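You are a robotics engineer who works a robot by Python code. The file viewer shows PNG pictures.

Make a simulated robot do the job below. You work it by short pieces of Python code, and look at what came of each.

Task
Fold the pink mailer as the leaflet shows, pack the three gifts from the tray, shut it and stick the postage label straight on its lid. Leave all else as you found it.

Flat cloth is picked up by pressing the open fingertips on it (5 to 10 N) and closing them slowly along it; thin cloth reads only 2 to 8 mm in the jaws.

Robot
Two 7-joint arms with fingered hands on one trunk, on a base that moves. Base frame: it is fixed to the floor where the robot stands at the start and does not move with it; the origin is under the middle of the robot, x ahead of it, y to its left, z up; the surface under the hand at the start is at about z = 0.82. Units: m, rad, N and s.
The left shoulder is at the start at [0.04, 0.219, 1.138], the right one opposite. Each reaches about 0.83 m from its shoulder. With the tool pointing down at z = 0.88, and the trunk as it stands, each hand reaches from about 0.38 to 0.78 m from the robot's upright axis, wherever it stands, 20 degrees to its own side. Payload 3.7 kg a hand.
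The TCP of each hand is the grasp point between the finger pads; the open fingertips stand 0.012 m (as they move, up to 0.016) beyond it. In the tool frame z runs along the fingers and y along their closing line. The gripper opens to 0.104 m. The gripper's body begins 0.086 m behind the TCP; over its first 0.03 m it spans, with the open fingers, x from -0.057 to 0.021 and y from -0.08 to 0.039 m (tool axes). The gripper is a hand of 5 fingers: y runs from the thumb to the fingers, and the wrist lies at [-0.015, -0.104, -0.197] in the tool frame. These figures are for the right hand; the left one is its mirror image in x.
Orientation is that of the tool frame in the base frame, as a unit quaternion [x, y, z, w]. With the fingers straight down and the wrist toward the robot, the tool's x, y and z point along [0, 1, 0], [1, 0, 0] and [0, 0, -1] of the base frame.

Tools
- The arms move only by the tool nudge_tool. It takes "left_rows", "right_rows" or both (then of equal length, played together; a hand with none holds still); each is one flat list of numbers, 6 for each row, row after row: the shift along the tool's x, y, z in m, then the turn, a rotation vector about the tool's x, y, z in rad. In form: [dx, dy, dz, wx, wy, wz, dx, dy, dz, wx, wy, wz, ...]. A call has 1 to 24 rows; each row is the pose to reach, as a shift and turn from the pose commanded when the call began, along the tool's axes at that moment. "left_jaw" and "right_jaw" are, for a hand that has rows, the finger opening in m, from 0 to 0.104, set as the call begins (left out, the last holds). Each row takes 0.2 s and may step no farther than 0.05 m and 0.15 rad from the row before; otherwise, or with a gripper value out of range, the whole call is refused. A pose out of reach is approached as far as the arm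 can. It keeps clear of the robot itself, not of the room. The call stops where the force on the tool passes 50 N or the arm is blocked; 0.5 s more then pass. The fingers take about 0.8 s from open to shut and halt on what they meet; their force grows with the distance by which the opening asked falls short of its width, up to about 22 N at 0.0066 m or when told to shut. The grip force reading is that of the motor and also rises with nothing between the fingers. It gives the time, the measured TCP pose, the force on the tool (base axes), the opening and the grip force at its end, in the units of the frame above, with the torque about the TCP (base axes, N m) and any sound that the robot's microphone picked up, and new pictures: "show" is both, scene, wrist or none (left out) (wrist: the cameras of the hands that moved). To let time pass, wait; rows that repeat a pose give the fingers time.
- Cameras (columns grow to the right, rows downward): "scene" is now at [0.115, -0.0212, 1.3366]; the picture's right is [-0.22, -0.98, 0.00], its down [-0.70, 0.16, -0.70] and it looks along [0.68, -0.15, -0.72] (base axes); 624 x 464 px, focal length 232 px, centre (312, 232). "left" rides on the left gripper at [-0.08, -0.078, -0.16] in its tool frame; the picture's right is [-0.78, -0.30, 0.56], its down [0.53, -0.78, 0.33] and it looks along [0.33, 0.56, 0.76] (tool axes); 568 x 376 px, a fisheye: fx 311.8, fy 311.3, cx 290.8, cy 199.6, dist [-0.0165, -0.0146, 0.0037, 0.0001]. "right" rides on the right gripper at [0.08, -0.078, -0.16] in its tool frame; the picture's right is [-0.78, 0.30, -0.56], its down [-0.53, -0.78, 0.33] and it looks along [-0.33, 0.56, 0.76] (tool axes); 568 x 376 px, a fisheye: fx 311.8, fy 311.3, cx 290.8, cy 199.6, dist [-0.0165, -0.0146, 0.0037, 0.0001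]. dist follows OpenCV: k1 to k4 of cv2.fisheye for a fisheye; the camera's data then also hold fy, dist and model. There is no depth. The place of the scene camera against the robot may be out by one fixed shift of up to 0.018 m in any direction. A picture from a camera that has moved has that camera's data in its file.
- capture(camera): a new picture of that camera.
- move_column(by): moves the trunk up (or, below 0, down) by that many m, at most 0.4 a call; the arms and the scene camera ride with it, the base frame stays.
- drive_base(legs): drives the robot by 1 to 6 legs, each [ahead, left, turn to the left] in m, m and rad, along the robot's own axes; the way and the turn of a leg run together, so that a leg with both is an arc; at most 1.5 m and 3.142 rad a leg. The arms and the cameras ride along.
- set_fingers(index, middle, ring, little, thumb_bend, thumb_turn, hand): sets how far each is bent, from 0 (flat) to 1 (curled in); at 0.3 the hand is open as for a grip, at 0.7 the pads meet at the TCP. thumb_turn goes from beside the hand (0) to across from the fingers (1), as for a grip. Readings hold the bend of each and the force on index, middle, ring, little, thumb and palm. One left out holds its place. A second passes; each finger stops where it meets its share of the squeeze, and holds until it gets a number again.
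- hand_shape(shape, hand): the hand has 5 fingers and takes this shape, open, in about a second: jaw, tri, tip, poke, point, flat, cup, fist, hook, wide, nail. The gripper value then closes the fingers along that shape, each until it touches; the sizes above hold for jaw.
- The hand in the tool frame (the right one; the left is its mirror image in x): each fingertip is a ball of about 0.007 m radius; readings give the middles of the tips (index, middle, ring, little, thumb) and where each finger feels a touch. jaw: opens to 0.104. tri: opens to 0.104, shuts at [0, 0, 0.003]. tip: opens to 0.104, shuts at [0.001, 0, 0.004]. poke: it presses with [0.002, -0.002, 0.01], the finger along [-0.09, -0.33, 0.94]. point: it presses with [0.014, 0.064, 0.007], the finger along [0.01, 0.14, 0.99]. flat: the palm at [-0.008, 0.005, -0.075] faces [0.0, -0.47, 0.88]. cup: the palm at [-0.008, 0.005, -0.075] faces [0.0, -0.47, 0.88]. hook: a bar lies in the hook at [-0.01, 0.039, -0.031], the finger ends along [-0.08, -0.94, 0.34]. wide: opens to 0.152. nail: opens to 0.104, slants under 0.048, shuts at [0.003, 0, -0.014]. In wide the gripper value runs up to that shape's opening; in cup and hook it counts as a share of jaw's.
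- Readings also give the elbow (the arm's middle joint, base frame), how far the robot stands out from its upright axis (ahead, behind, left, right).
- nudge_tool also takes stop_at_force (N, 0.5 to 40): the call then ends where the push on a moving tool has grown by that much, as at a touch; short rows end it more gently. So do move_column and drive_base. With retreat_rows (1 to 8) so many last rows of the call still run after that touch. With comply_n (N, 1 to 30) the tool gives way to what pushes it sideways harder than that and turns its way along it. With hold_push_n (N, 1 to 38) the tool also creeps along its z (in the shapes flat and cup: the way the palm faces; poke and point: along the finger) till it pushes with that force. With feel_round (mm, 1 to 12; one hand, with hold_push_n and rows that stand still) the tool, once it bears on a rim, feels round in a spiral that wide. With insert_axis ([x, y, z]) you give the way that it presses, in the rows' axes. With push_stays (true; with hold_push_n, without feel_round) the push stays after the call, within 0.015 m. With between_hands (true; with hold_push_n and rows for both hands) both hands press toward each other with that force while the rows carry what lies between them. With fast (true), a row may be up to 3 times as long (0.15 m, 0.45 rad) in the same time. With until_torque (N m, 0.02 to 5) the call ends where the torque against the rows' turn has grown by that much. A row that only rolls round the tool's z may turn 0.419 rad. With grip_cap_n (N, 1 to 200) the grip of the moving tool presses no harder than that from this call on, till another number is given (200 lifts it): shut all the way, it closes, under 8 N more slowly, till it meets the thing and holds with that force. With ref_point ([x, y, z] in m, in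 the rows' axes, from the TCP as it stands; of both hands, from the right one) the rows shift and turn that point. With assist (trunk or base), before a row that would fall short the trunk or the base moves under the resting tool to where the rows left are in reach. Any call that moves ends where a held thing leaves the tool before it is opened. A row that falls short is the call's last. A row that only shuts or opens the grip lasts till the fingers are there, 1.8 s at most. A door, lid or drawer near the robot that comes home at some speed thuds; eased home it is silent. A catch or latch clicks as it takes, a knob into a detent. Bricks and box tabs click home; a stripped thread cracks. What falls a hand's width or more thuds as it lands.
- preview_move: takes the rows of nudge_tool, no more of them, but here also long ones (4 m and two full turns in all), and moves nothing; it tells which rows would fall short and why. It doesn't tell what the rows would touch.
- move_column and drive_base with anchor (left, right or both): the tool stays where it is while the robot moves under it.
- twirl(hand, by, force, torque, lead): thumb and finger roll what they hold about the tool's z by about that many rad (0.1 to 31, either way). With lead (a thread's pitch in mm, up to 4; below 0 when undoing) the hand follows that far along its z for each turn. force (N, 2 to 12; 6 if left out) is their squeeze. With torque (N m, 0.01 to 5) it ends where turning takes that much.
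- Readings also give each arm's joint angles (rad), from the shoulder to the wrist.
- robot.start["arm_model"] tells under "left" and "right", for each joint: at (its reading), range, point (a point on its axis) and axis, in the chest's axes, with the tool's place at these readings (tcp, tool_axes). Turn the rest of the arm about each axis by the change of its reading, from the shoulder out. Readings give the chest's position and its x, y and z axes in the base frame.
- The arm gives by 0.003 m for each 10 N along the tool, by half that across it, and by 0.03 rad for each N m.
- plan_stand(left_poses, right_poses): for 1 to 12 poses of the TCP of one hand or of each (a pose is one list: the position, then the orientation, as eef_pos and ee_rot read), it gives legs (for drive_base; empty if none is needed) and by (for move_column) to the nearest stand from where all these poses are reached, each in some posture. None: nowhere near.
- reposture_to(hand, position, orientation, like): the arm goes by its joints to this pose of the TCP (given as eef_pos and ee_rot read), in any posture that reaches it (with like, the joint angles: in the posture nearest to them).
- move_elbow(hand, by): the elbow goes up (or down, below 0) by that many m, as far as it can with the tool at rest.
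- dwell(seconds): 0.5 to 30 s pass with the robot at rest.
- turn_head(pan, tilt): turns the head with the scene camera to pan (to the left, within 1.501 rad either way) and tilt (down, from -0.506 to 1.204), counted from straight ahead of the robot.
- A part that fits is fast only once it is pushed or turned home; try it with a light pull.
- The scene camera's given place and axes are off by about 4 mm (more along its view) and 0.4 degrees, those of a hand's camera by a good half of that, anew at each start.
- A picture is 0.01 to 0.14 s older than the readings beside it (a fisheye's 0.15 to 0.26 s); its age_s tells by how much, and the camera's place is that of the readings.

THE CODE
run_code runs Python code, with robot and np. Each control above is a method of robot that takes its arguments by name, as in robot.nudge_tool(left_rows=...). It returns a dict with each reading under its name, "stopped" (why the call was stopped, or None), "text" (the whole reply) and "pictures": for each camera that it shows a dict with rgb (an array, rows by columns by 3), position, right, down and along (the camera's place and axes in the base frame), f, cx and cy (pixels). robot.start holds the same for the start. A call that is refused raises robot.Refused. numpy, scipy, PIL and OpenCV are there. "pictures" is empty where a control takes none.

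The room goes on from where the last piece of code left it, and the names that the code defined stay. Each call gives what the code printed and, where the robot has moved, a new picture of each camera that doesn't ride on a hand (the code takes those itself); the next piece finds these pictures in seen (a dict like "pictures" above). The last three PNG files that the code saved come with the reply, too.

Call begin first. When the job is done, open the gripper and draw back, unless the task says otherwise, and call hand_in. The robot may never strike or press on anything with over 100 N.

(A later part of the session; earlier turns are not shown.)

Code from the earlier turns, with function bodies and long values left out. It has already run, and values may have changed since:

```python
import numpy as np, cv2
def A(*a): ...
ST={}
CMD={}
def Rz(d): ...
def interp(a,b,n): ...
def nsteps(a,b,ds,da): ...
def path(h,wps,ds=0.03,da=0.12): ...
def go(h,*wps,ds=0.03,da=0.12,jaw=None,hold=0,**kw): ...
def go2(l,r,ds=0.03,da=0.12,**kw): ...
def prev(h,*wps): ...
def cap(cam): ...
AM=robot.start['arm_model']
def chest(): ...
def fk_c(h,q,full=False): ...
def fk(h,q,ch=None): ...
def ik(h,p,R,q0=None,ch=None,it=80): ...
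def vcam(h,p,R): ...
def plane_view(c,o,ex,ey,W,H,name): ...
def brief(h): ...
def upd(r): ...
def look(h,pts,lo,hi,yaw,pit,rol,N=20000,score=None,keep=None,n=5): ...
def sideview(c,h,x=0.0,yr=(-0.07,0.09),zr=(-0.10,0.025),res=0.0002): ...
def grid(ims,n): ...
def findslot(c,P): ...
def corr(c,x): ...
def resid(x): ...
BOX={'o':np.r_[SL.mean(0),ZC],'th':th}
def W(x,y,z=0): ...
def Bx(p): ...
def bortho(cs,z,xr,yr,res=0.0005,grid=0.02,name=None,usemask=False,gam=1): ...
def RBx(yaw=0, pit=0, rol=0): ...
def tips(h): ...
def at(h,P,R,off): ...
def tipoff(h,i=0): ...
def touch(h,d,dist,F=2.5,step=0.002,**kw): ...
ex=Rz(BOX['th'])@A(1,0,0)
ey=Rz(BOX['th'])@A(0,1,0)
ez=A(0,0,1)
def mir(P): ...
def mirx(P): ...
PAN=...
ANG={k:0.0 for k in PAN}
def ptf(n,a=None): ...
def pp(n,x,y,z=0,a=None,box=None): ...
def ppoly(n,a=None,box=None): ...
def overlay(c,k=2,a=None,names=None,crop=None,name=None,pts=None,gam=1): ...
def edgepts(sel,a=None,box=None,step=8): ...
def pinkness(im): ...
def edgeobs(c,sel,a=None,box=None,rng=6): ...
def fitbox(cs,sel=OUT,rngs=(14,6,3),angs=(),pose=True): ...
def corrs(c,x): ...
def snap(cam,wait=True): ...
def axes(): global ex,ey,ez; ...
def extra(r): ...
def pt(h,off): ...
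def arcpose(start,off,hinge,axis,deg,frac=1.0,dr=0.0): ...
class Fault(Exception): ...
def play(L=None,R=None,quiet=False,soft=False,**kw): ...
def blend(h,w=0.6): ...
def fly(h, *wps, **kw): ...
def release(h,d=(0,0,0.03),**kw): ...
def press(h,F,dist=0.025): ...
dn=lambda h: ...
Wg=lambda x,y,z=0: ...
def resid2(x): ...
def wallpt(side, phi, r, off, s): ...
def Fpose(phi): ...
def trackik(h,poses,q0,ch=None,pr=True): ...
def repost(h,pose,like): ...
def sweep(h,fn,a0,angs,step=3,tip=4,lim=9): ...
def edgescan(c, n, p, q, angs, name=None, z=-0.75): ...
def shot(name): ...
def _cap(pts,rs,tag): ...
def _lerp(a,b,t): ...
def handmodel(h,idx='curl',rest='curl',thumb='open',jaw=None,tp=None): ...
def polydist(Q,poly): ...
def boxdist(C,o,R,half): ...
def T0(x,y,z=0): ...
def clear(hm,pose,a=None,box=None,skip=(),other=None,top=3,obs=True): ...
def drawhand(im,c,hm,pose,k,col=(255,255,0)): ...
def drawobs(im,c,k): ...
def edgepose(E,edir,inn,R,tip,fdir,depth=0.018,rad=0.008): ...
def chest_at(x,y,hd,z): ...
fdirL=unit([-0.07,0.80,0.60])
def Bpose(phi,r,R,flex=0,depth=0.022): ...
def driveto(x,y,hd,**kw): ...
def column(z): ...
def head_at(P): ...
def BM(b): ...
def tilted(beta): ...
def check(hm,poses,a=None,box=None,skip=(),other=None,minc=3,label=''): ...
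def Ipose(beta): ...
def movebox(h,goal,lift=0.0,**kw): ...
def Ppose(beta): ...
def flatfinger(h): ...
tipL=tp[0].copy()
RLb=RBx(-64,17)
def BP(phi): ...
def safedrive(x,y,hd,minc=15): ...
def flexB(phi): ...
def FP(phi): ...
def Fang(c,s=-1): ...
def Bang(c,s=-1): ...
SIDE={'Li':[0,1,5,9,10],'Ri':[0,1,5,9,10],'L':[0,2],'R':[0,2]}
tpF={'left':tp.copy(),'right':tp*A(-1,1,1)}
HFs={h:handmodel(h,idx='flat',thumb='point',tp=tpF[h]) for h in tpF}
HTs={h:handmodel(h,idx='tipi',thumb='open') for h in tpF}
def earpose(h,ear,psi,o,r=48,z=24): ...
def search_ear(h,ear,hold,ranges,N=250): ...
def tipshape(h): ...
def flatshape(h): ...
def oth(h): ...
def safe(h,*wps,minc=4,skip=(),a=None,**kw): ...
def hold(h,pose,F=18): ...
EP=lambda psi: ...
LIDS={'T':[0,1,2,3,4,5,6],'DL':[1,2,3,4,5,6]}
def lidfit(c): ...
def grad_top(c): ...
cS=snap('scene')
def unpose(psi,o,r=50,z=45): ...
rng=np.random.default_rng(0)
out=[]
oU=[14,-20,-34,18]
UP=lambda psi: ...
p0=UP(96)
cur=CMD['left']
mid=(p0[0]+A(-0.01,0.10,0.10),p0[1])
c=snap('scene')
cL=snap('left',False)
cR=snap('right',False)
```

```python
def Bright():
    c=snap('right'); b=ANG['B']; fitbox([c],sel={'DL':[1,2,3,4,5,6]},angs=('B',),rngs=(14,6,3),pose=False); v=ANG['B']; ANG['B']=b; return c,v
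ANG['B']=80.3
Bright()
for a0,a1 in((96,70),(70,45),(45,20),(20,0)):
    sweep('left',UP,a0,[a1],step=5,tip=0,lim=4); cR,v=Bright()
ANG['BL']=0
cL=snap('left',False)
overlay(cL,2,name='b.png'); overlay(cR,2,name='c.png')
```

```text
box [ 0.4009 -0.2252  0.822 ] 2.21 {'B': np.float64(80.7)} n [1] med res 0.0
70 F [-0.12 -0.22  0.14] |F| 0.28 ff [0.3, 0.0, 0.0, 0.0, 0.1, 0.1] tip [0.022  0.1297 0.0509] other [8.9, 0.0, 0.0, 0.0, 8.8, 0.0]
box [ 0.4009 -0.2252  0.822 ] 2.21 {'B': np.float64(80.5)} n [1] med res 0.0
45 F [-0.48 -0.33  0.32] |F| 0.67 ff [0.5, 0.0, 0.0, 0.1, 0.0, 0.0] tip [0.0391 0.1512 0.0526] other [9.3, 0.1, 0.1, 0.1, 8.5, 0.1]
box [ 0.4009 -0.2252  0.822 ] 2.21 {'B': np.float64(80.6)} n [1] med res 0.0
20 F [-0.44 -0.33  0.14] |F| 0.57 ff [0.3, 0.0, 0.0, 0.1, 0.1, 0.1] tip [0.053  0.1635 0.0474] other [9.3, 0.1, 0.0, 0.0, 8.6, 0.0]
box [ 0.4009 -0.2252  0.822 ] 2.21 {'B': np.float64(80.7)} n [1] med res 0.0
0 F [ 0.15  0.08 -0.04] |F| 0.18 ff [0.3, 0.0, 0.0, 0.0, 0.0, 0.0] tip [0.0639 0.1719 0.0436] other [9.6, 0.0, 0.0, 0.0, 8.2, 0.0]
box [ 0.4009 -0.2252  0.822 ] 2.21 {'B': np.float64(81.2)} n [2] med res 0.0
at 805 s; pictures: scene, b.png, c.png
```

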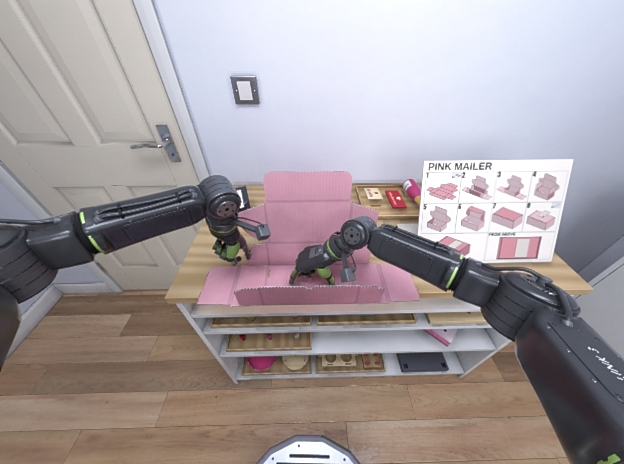

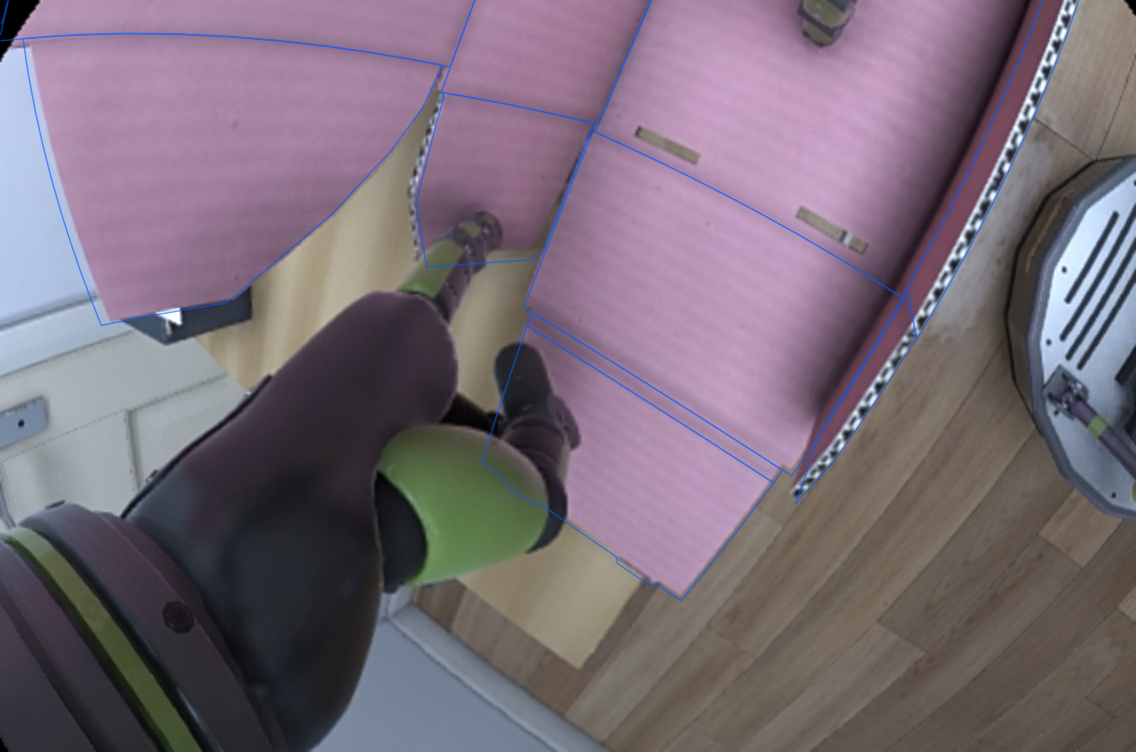

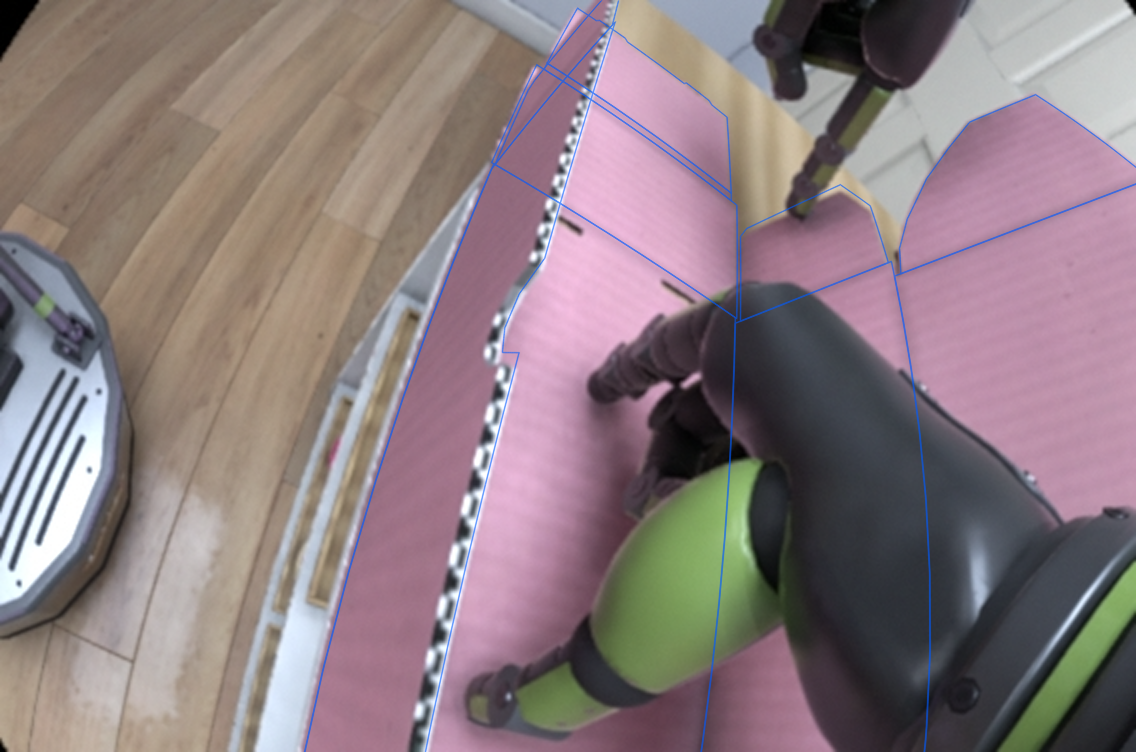

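```python
def earang(c,ear,angs):
    sg=1 if ear[1]=='L' else -1; fb=1 if ear[0]=='B' else -1
    return edgescan(c,ear,(fb*147.3,sg*125),(fb*145,sg*157),angs)
print(earang(cL,'BL',np.arange(-20,40,0.5)))
sweep('left',UP,0,[-10],step=5,tip=0,lim=4)
cL=snap('left'); print(earang(cL,'BL',np.arange(-20,40,0.5)))
p,R=CMD['left']; go('left',(p-ex*0.022,R),ds=0.01,quiet=True)
cL=snap('left'); cR=snap('right',False); print(earang(cL,'BL',np.arange(-20,40,0.5)))
overlay(cL,2,name='b.png'); overlay(cR,2,name='c.png')
```

```text
(-7.8, 41.6)
-10 F [-0.25 -0.22 -0.3 ] |F| 0.45 ff [0.4, 0.0, 0.1, 0.0, 0.0, 0.0] tip [0.0758 0.1715 0.043 ] other [9.5, 0.0, 0.0, 0.0, 8.1, 0.0]
(-8.3, 39.3)
(10.5, 27.1)
at 813 s; pictures: scene, b.png, c.png
```

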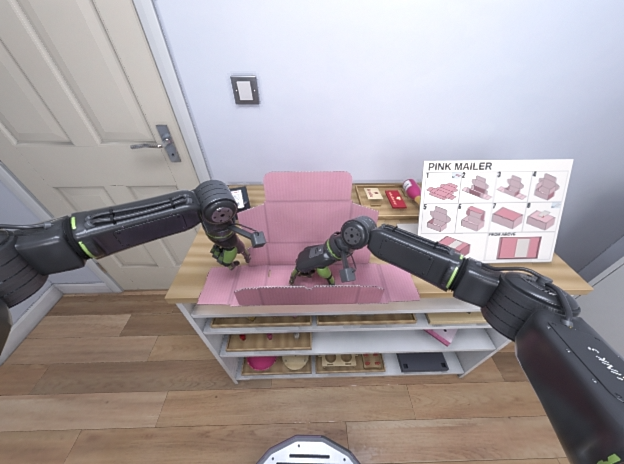

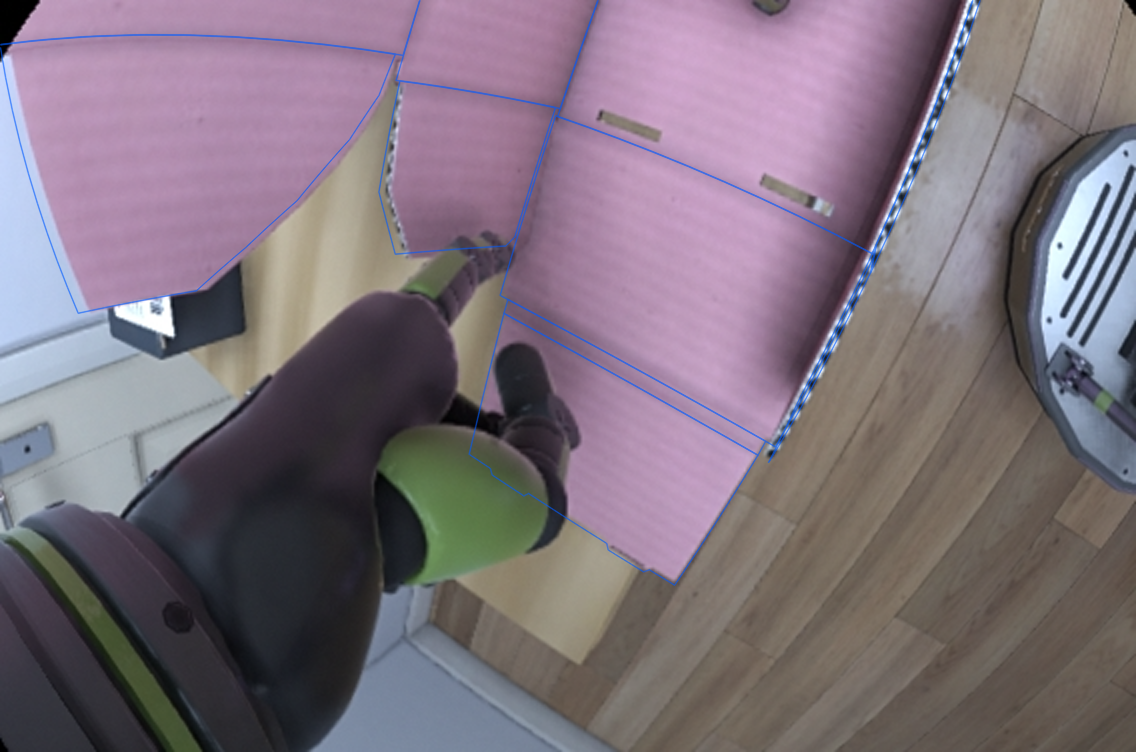

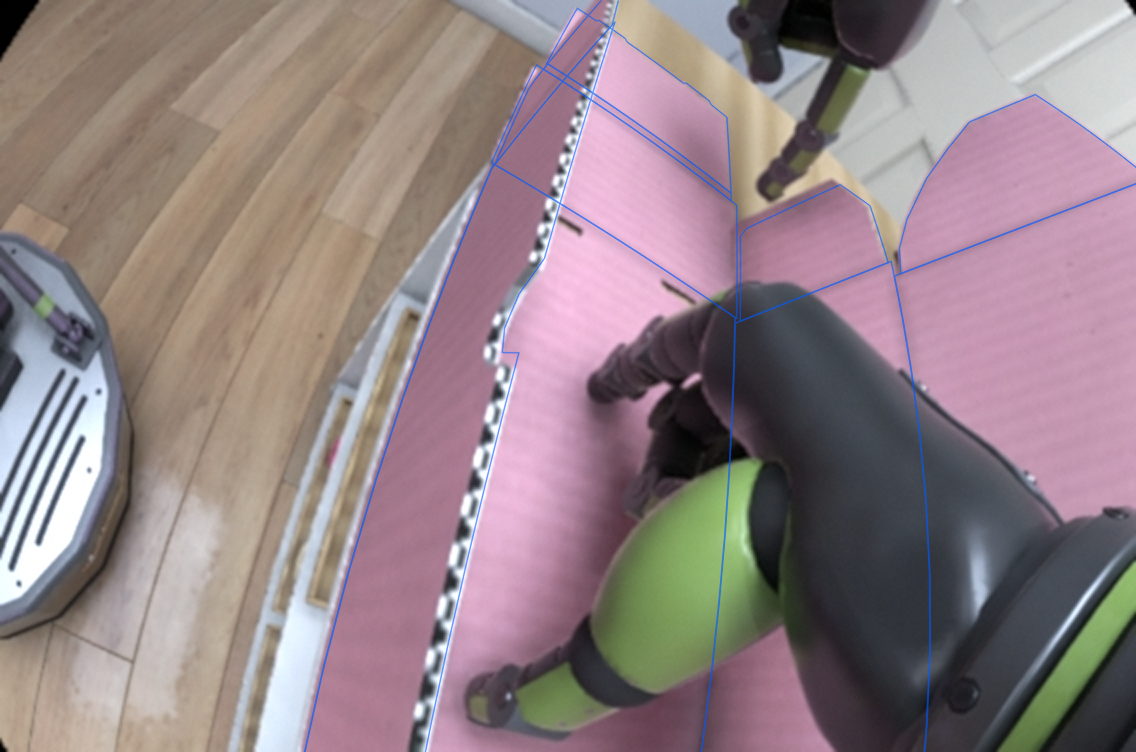

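```python
ANG['BL']=5
print([round(flexB(p),1) for p in (70,80,90,100,110,120,125)], tipL, tpF['left'][0], fdirL)
hS=(W(0,-0.243,0.009),RBx(25))
for base in [(-0.108,-0.234,0),(-0.106,-0.185,-0.2),(-0.106,-0.234,-0.15)]:
  for z in (1.166,1.20):
    ch=chest_at(*base,z); print(base,z)
    q=None; o=[]
    for phi in (72,90,105,122):
        q,e=ik('left',*BP(phi),q,ch); rg=np.array(AM['left']['range']); o.append((round(e,4),round(float(np.minimum(q-rg[:,0],rg[:,1]-q).min()),2)))
    qr,e=ik('right',*hS,None,ch); rg=np.array(AM['right']['range']); print(o,'right',round(e,4),np.round(qr,2),round(float(np.minimum(qr-rg[:,0],rg[:,1]-qr).min()),2))
for phi in (72,80,100,122):
    pose,a,n=Bpose(phi,255,RLb,flexB(phi)); print(phi,Bx(pose[0]),clear(HFs['left'],pose,a,top=3),clear(HTs['right'],hS,a,top=3))
```

```text
[3.6, 7.2, 9.0, 9.0, 9.0, 9.0, 9.0] [-0.012   0.0957 -0.0247] [-0.0115  0.0978 -0.027 ] [-0.0698  0.798   0.5985]
(-0.108, -0.234, 0) 1.166
[(np.float64(0.0001), 0.9), (np.float64(0.0), 0.9), (np.float64(0.0001), 0.61), (np.float64(0.0), 0.36)] right 0.0 [ 1.05  1.   -1.34  1.75  1.05 -0.8   0.37] 0.77
(-0.108, -0.234, 0) 1.2
[(np.float64(0.0002), 0.88), (np.float64(0.0), 0.9), (np.float64(0.0001), 0.62), (np.float64(0.0), 0.38)] right 0.0 [ 0.99  0.97 -1.34  1.69  1.   -0.74  0.36] 0.82
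(-0.106, -0.185, -0.2) 1.166
[(np.float64(0.0), 0.91), (np.float64(0.0), 0.66), (np.float64(0.0001), 0.4), (np.float64(0.0), 0.16)] right 0.0 [ 1.13  0.78 -1.35  1.51  1.23 -0.81  0.05] 1.0
(-0.106, -0.185, -0.2) 1.2
[(np.float64(0.0), 0.89), (np.float64(0.0), 0.67), (np.float64(0.0001), 0.41), (np.float64(0.0), 0.18)] right 0.0 [ 1.07  0.75 -1.37  1.45  1.21 -0.74  0.03] 1.06
(-0.106, -0.234, -0.15) 1.166
[(np.float64(0.0), 0.83), (np.float64(0.0), 0.75), (np.float64(0.0001), 0.49), (np.float64(0.0), 0.25)] right 0.0001 [ 1.12  0.78 -1.37  1.62  1.09 -0.83  0.27] 0.9
(-0.106, -0.234, -0.15) 1.2
[(np.float64(0.0002), 0.81), (np.float64(0.0), 0.76), (np.float64(0.0001), 0.49), (np.float64(0.0), 0.27)] right 0.0001 [ 1.06  0.75 -1.38  1.56  1.05 -0.77  0.25] 0.96
72 [0.1252 0.1726 0.1849] [(0.7, 'i1', 'T'), (23.2, 't2', 'DL'), (33.5, 't3', 'lid')] [(-1.2, 't3', 'Ri'), (0.8, 'i2', 'Rs'), (1.7, 'i2', 'table')]
80 [0.0821 0.1722 0.194 ] [(1.0, 'i1', 'T'), (29.1, 't2', 'DL'), (34.1, 'i2', 'lid')] [(-1.2, 't3', 'Ri'), (0.8, 'i2', 'Rs'), (1.7, 'i2', 'table')]
100 [-0.0113  0.1711  0.1883] [(1.8, 'i1', 'T'), (30.8, 'i2', 'lid'), (37.1, 'r0', 'DL')] [(-1.2, 't3', 'Ri'), (0.8, 'i2', 'Rs'), (1.7, 'i2', 'table')]
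122 [-0.0994  0.1695  0.1473] [(2.3, 'i1', 'T'), (28.1, 'i2', 'lid'), (35.6, 'r0', 'DL')] [(-1.2, 't3', 'Ri'), (0.8, 'i2', 'Rs'), (1.7, 'i2', 'table')]
at 813 s; pictures: none, as the robot has not moved
```

```python
p,R=CMD['left']
safe('left',(p+ey*0.06-ex*0.01+ez*0.06,R),minc=3)
release('right',(0,0,0.035))
p,R=CMD['right']
safe('right',(p+ez*0.10-ex*0.01,R),minc=3)
hS=(W(0,-0.238,0.009),RBx(25))
hold('right',hS,18)
c=snap('scene'); lidfit(c)
pB=Bpose(70,255,RLb,0)[0]
safe('left',(pB[0]+ey*0.10-ex*0.06,pB[1]),(pB[0]+ey*0.09,pB[1]),pB,minc=8)
c=snap('scene'); lidfit(c); cL=snap('left',False); cR=snap('right',False)
overlay(c,2,name='a.png');overlay(cL,2,name='b.png'); overlay(cR,2,name='c.png')
```

```text
R p=[ 0.4092 -0.4646  0.8318] err=[-0.5 -1.7 11. ] ang=0.003 F=[-0.8, -0.3, 1.3] T=[-0.01, 0.0, -0.01] open=0.0983 ff=[0.7, 0.1, 0.0, 0.1, 0.8, 0.0]
  >> ['right: [[-0.0002, 0.0591, 0.008], -, -, -, [0.0007, -0.0606, 0.0079]]', 'stopped in row 10 (right hand): FORCEhe tool got']
R p=[ 0.4121 -0.4614  0.8303] err=[ 2.9  3.2 -1.5] ang=0.010 F=[-0.3, -0.1, 19.1] T=[0.01, 0.06, 0.01] open=0.0879 ff=[9.1, 0.0, 0.0, 0.0, 8.7, 0.0] meanF=[-2.05, -0.63, 15.36]
  >> ['right: [[0.0028, 0.0612, 0.0084], -, -, -, [0.0011, -0.0655, 0.0062]]']
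box [ 0.4009 -0.2252  0.822 ] 2.21 {'B': np.float64(80.1)} n [25] med res 0.23
Traceback (most recent call last):
  File "code87", line 10, in <module>
    safe('left',(pB[0]+ey*0.10-ex*0.06,pB[1]),(pB[0]+ey*0.09,pB[1]),pB,minc=8)
    ~~~~^^^^^^^^^^^^^^^^^^^^^^^^^^^^^^^^^^^^^^^^^^^^^^^^^^^^^^^^^^^^^^^^^^^^^^
  File "code73", line 9, in safe
    w=check(HM[h],path(h,wps,ds=0.012),a,skip=skip,other=oth(h),minc=minc,label=h)
  File "code54", line 4, in check
    if worst[0]<minc: raise Fault('clearance %s %s'%(label,worst))
                      ^^^^^^^^^^^^^^^^^^^^^^^^^^^^^^^^^^^^^^^^^^^^
Fault: clearance left (3.1, 'i2', 'DL')
at 829 s; pictures: scene
```

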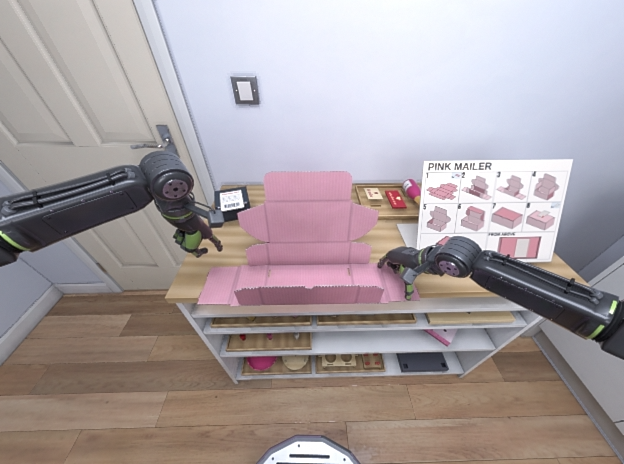

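```python
p,R=CMD['left']
safe('left',(p+ey*0.06-ex*0.02+ez*0.03,R),(pB[0]+ey*0.14-ex*0.08,pB[1]),(pB[0]+ey*0.11,pB[1]),pB,minc=12)
c=snap('scene'); lidfit(c); cL=snap('left',False); cR=snap('right',False)
overlay(c,2,name='a.png');overlay(cL,2,name='b.png'); overlay(cR,2,name='c.png')
```

```text
box [ 0.4009 -0.2252  0.822 ] 2.21 {'B': np.float64(80.3)} n [22] med res 0.07
at 840 s; pictures: scene, a.png, b.png, c.png
```

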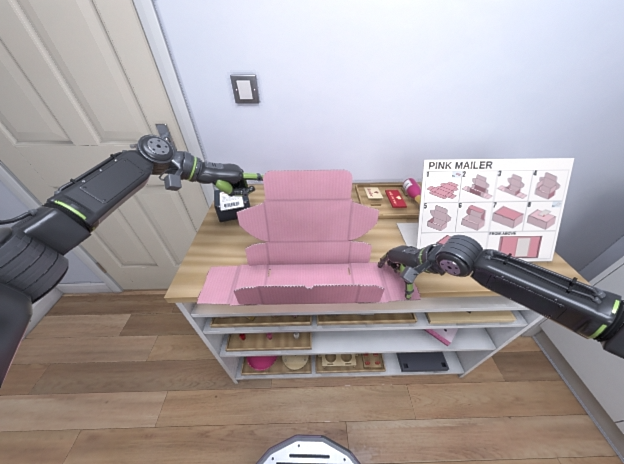

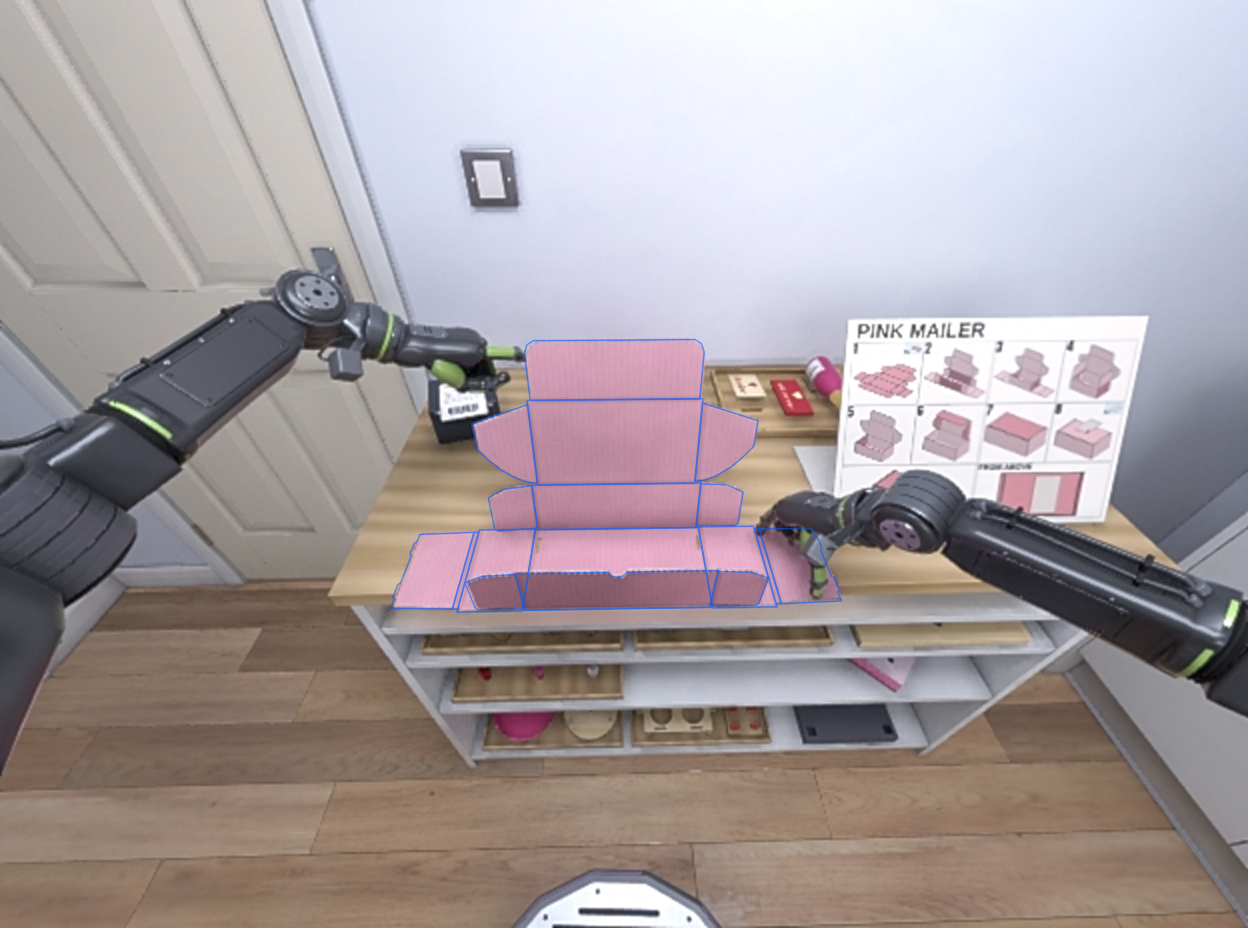

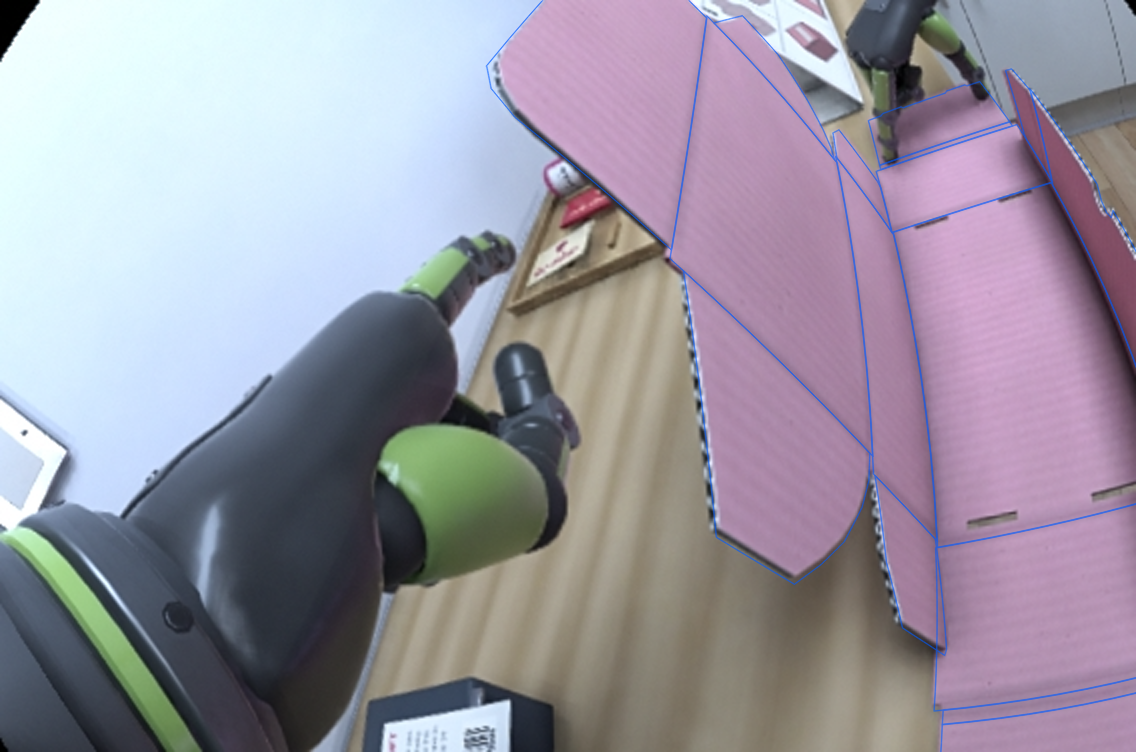

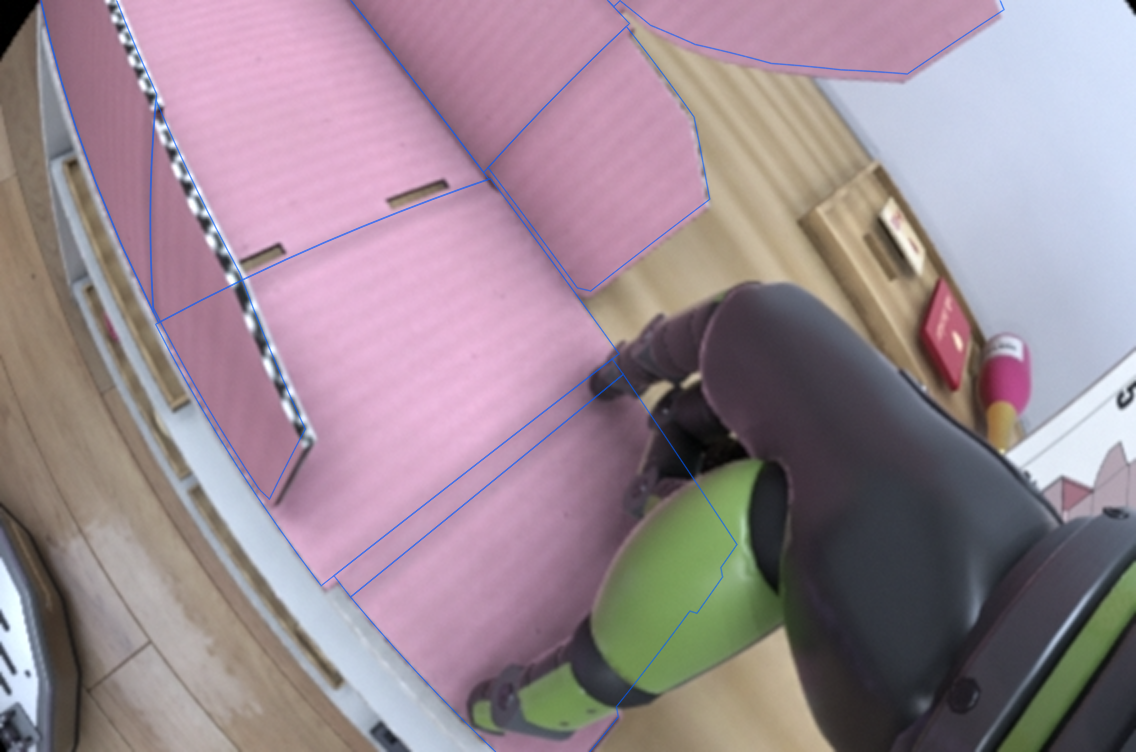

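```python
BPf=lambda phi: Bpose(phi,255,RLb,np.interp(phi,[80,100],[0,9]))[0]
sweep('left',BPf,70,[90,100,110,119],step=3,tip=0,lim=4)
cR=snap('right'); cL=snap('left',False)
a=dict(ANG); a['B']=119; a['lid']=9
print('B while pushed',edgescan(cR,'B',(147,-122),(145,-158),np.arange(100,130,0.25)))
overlay(cL,2,a=a,name='b.png'); overlay(cR,2,a=a,name='c.png')
sweep('left',BPf,119,[100,82],step=3,tip=0,lim=4)
ANG['B']=89
c=snap('scene'); cL=snap('left',False); cR=snap('right',False)
fitbox([c],sel=LIDS,angs=('B',),rngs=(14,6,3),pose=False); print(Bang(cR,-1),Bang(cL,1))
overlay(cL,2,name='a.png')
```

```text
90 F [ 0.05  0.19 -0.12] |F| 0.23 ff [0.0, 0.1, 0.0, 0.0, 0.0, 0.1] tip [0.0707 0.0908 0.2503] other [9.4, 0.0, 0.1, 0.1, 8.9, 0.0]
100 F [0.33 0.38 0.07] |F| 0.51 ff [0.2, 0.1, 0.1, 0.1, 0.0, 0.0] tip [0.0149 0.0888 0.2418] other [9.1, 0.0, 0.0, 0.0, 8.8, 0.0]
110 F [0.15 0.14 0.48] |F| 0.52 ff [0.2, 0.1, 0.0, 0.0, 0.0, 0.1] tip [-0.0309  0.0875  0.2264] other [8.6, 0.0, 0.0, 0.1, 9.0, 0.0]
119 F [0.32 0.01 0.58] |F| 0.66 ff [0.7, 0.1, 0.0, 0.1, 0.0, 0.1] tip [-0.0602  0.0866  0.2168] other [9.1, 0.1, 0.0, 0.0, 8.6, 0.0]
B while pushed (121.5, 47.2)
100 F [ 0.23  0.54 -0.13] |F| 0.6 ff [0.1, 0.1, 0.0, 0.0, 0.0, 0.1] tip [0.0138 0.0886 0.242 ] other [9.4, 0.0, 0.0, 0.0, 8.7, 0.1]
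82 F [ 0.28  0.18 -0.12] |F| 0.35 ff [0.0, 0.0, 0.0, 0.1, 0.0, 0.0] tip [0.1182 0.0896 0.2457] other [9.6, 0.0, 0.1, 0.0, 8.6, 0.1]
box [ 0.4009 -0.2252  0.822 ] 2.21 {'B': np.float64(95.1)} n [57] med res 0.33
(96.9, 21.1) (94.8, 27.2)
at 859 s; pictures: scene, b.png, c.png, a.png
```

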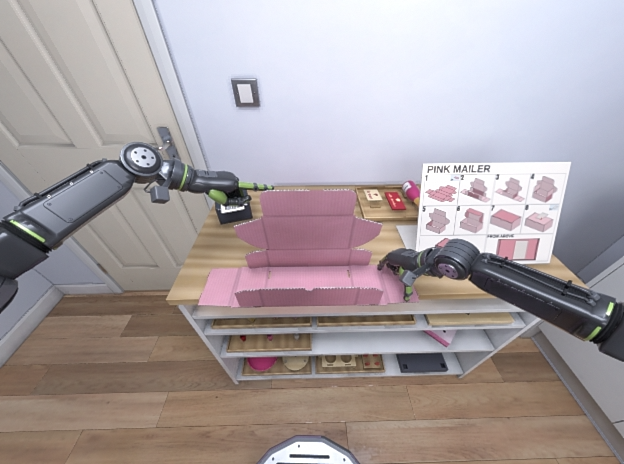

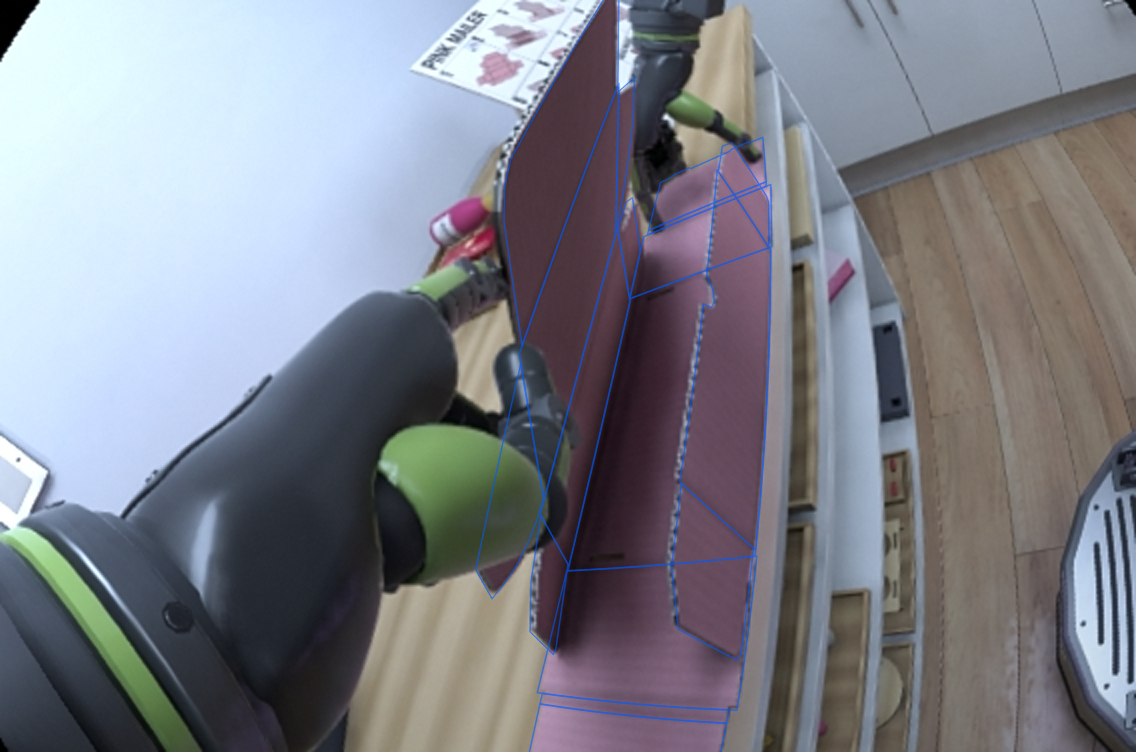

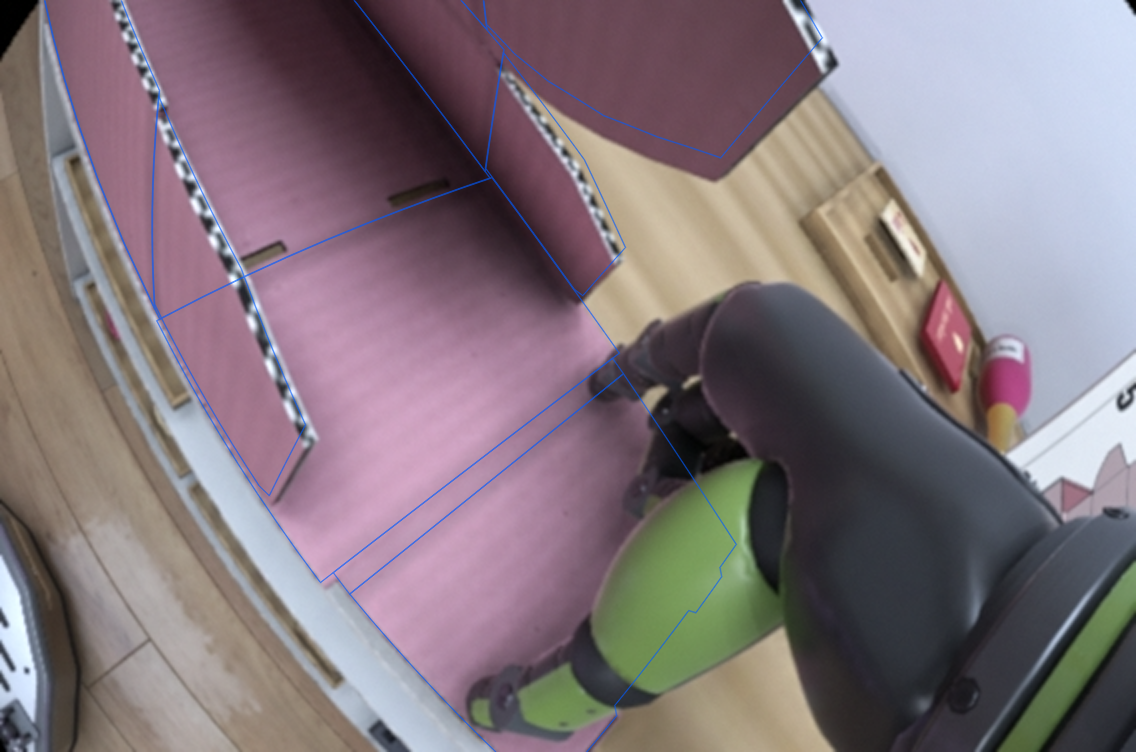

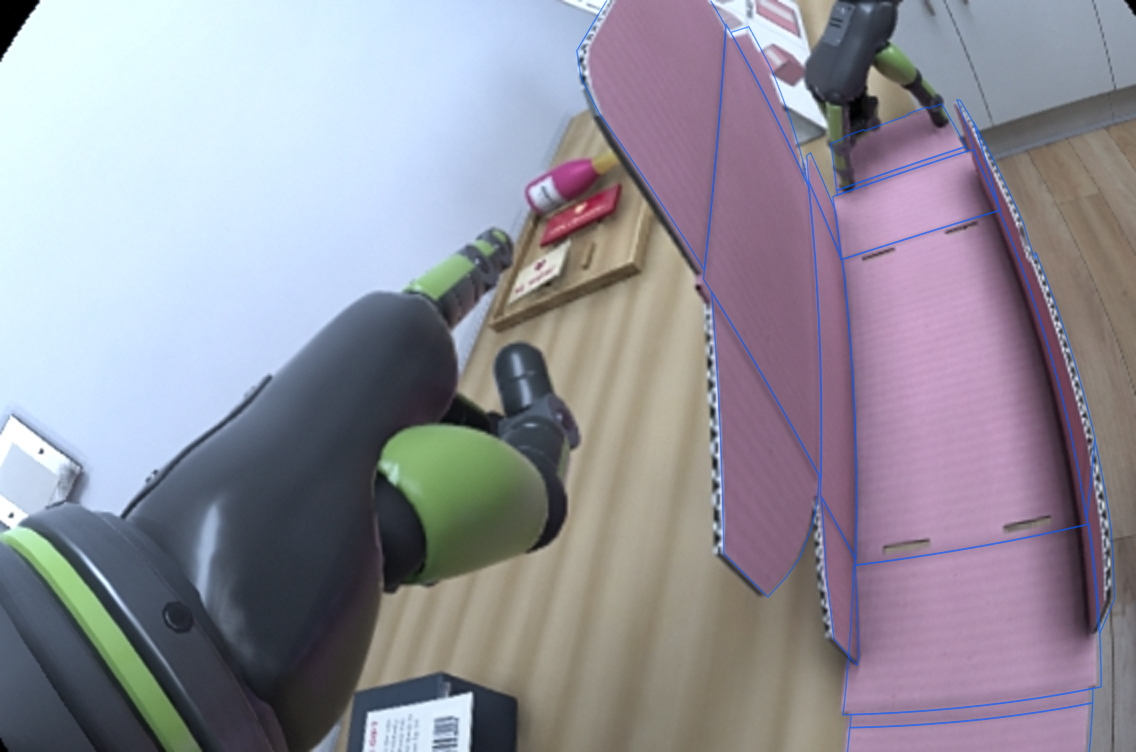

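```python
for i in range(4):
    upd(robot.dwell(seconds=25))
    c=snap('scene'); cL=snap('left',False)
    fitbox([c],sel=LIDS,angs=('B',),rngs=(14,6,3),pose=False); print(ST['time'] if 'time' in ST else '',Bang(cL,1),Fang(cL,1))
```

```text
box [ 0.4009 -0.2252  0.822 ] 2.21 {'B': np.float64(95.0)} n [57] med res 0.34
 (94.2, 30.5) (91.4, 62.0)
box [ 0.4009 -0.2252  0.822 ] 2.2 {'B': np.float64(94.9)} n [55] med res 0.38
 (94.3, 22.9) (91.5, 58.5)
box [ 0.4009 -0.2252  0.822 ] 2.2 {'B': np.float64(94.8)} n [56] med res 0.38
 (93.9, 27.2) (92.0, 42.5)
box [ 0.4009 -0.2252  0.822 ] 2.2 {'B': np.float64(94.7)} n [54] med res 0.38
 (93.5, 32.9) (92.3, 47.5)
at 968 s; pictures: scene
```

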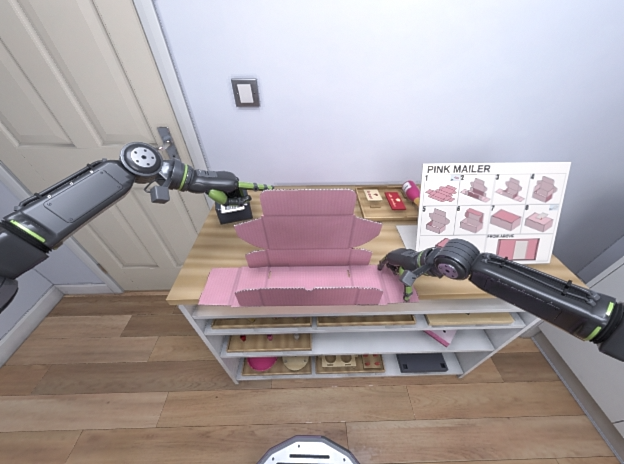

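```python
p,R=CMD['left']
safe('left',(p+ey*0.13,R),minc=8)
release('right',(0,0,0.035))
p,R=CMD['right']
safe('right',(p+ez*0.10-ex*0.01,R),minc=3)
c=snap('scene'); cL=snap('left',False); cR=snap('right',False)
fitbox([c,cL,cR],sel={**SIDE,**LIDS},angs=('B',),rngs=(8,4,3)); axes()
holdR=(W(-0.016,-0.005,0.009),RBx(80))
print(clear(HTs['right'],holdR,top=5))
hold('right',holdR,18)
c=snap('scene'); lidfit(c); cR=snap('right',False)
overlay(c,2,name='a.png'); overlay(cR,2,name='c.png')
```

```text
!! far from aim R p=[ 0.4089 -0.464   0.8533] err=[ -3.5  -2.5 -13.1] ang=0.017 F=[1.3, 0.0, 0.0] T=[0.01, 0.03, -0.01] open=0.0934 ff=[0.0, 0.0, 0.0, 0.0, 0.1, 0.0]
box [ 0.4038 -0.2257  0.822 ] 1.82 {'B': np.float64(94.9)} n [98, 59, 29] med res 0.33
[(-1.2, 't3', 'base'), (0.8, 't3', 'table'), (23.7, 'palm0', 'lid'), (24.5, 't0', 'F'), (26.1, 'l0', 'B')]
R p=[ 0.3863 -0.2298  0.8318] err=[-1.4  0.8 11.7] ang=0.002 F=[0.6, 0.5, 2.2] T=[0.03, -0.07, 0.01] open=0.0957 ff=[1.0, 0.0, 0.0, 0.1, 0.2, 0.1]
  >> ['right: [[-0.0006, 0.0575, 0.0082], -, -, -, -]', 'stopped in row 10 (right hand): FORCEhe tool got']
R p=[ 0.3878 -0.2303  0.8298] err=[ 1.5 -0.5 -2. ] ang=0.006 F=[-2.1, -3.1, 17.6] T=[-0.3, 0.1, 0.07] open=0.0956 ff=[7.0, 0.0, 0.1, 0.0, 11.1, 0.0] meanF=[-1.33, -1.55, 15.35]
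  >> ['right: [[0.0, 0.0597, 0.0057], -, -, -, [0.0032, -0.0653, 0.0073]]']
box [ 0.4038 -0.2257  0.822 ] 1.82 {'B': np.float64(95.3)} n [58] med res 0.16
at 989 s; pictures: scene, a.png, c.png
```

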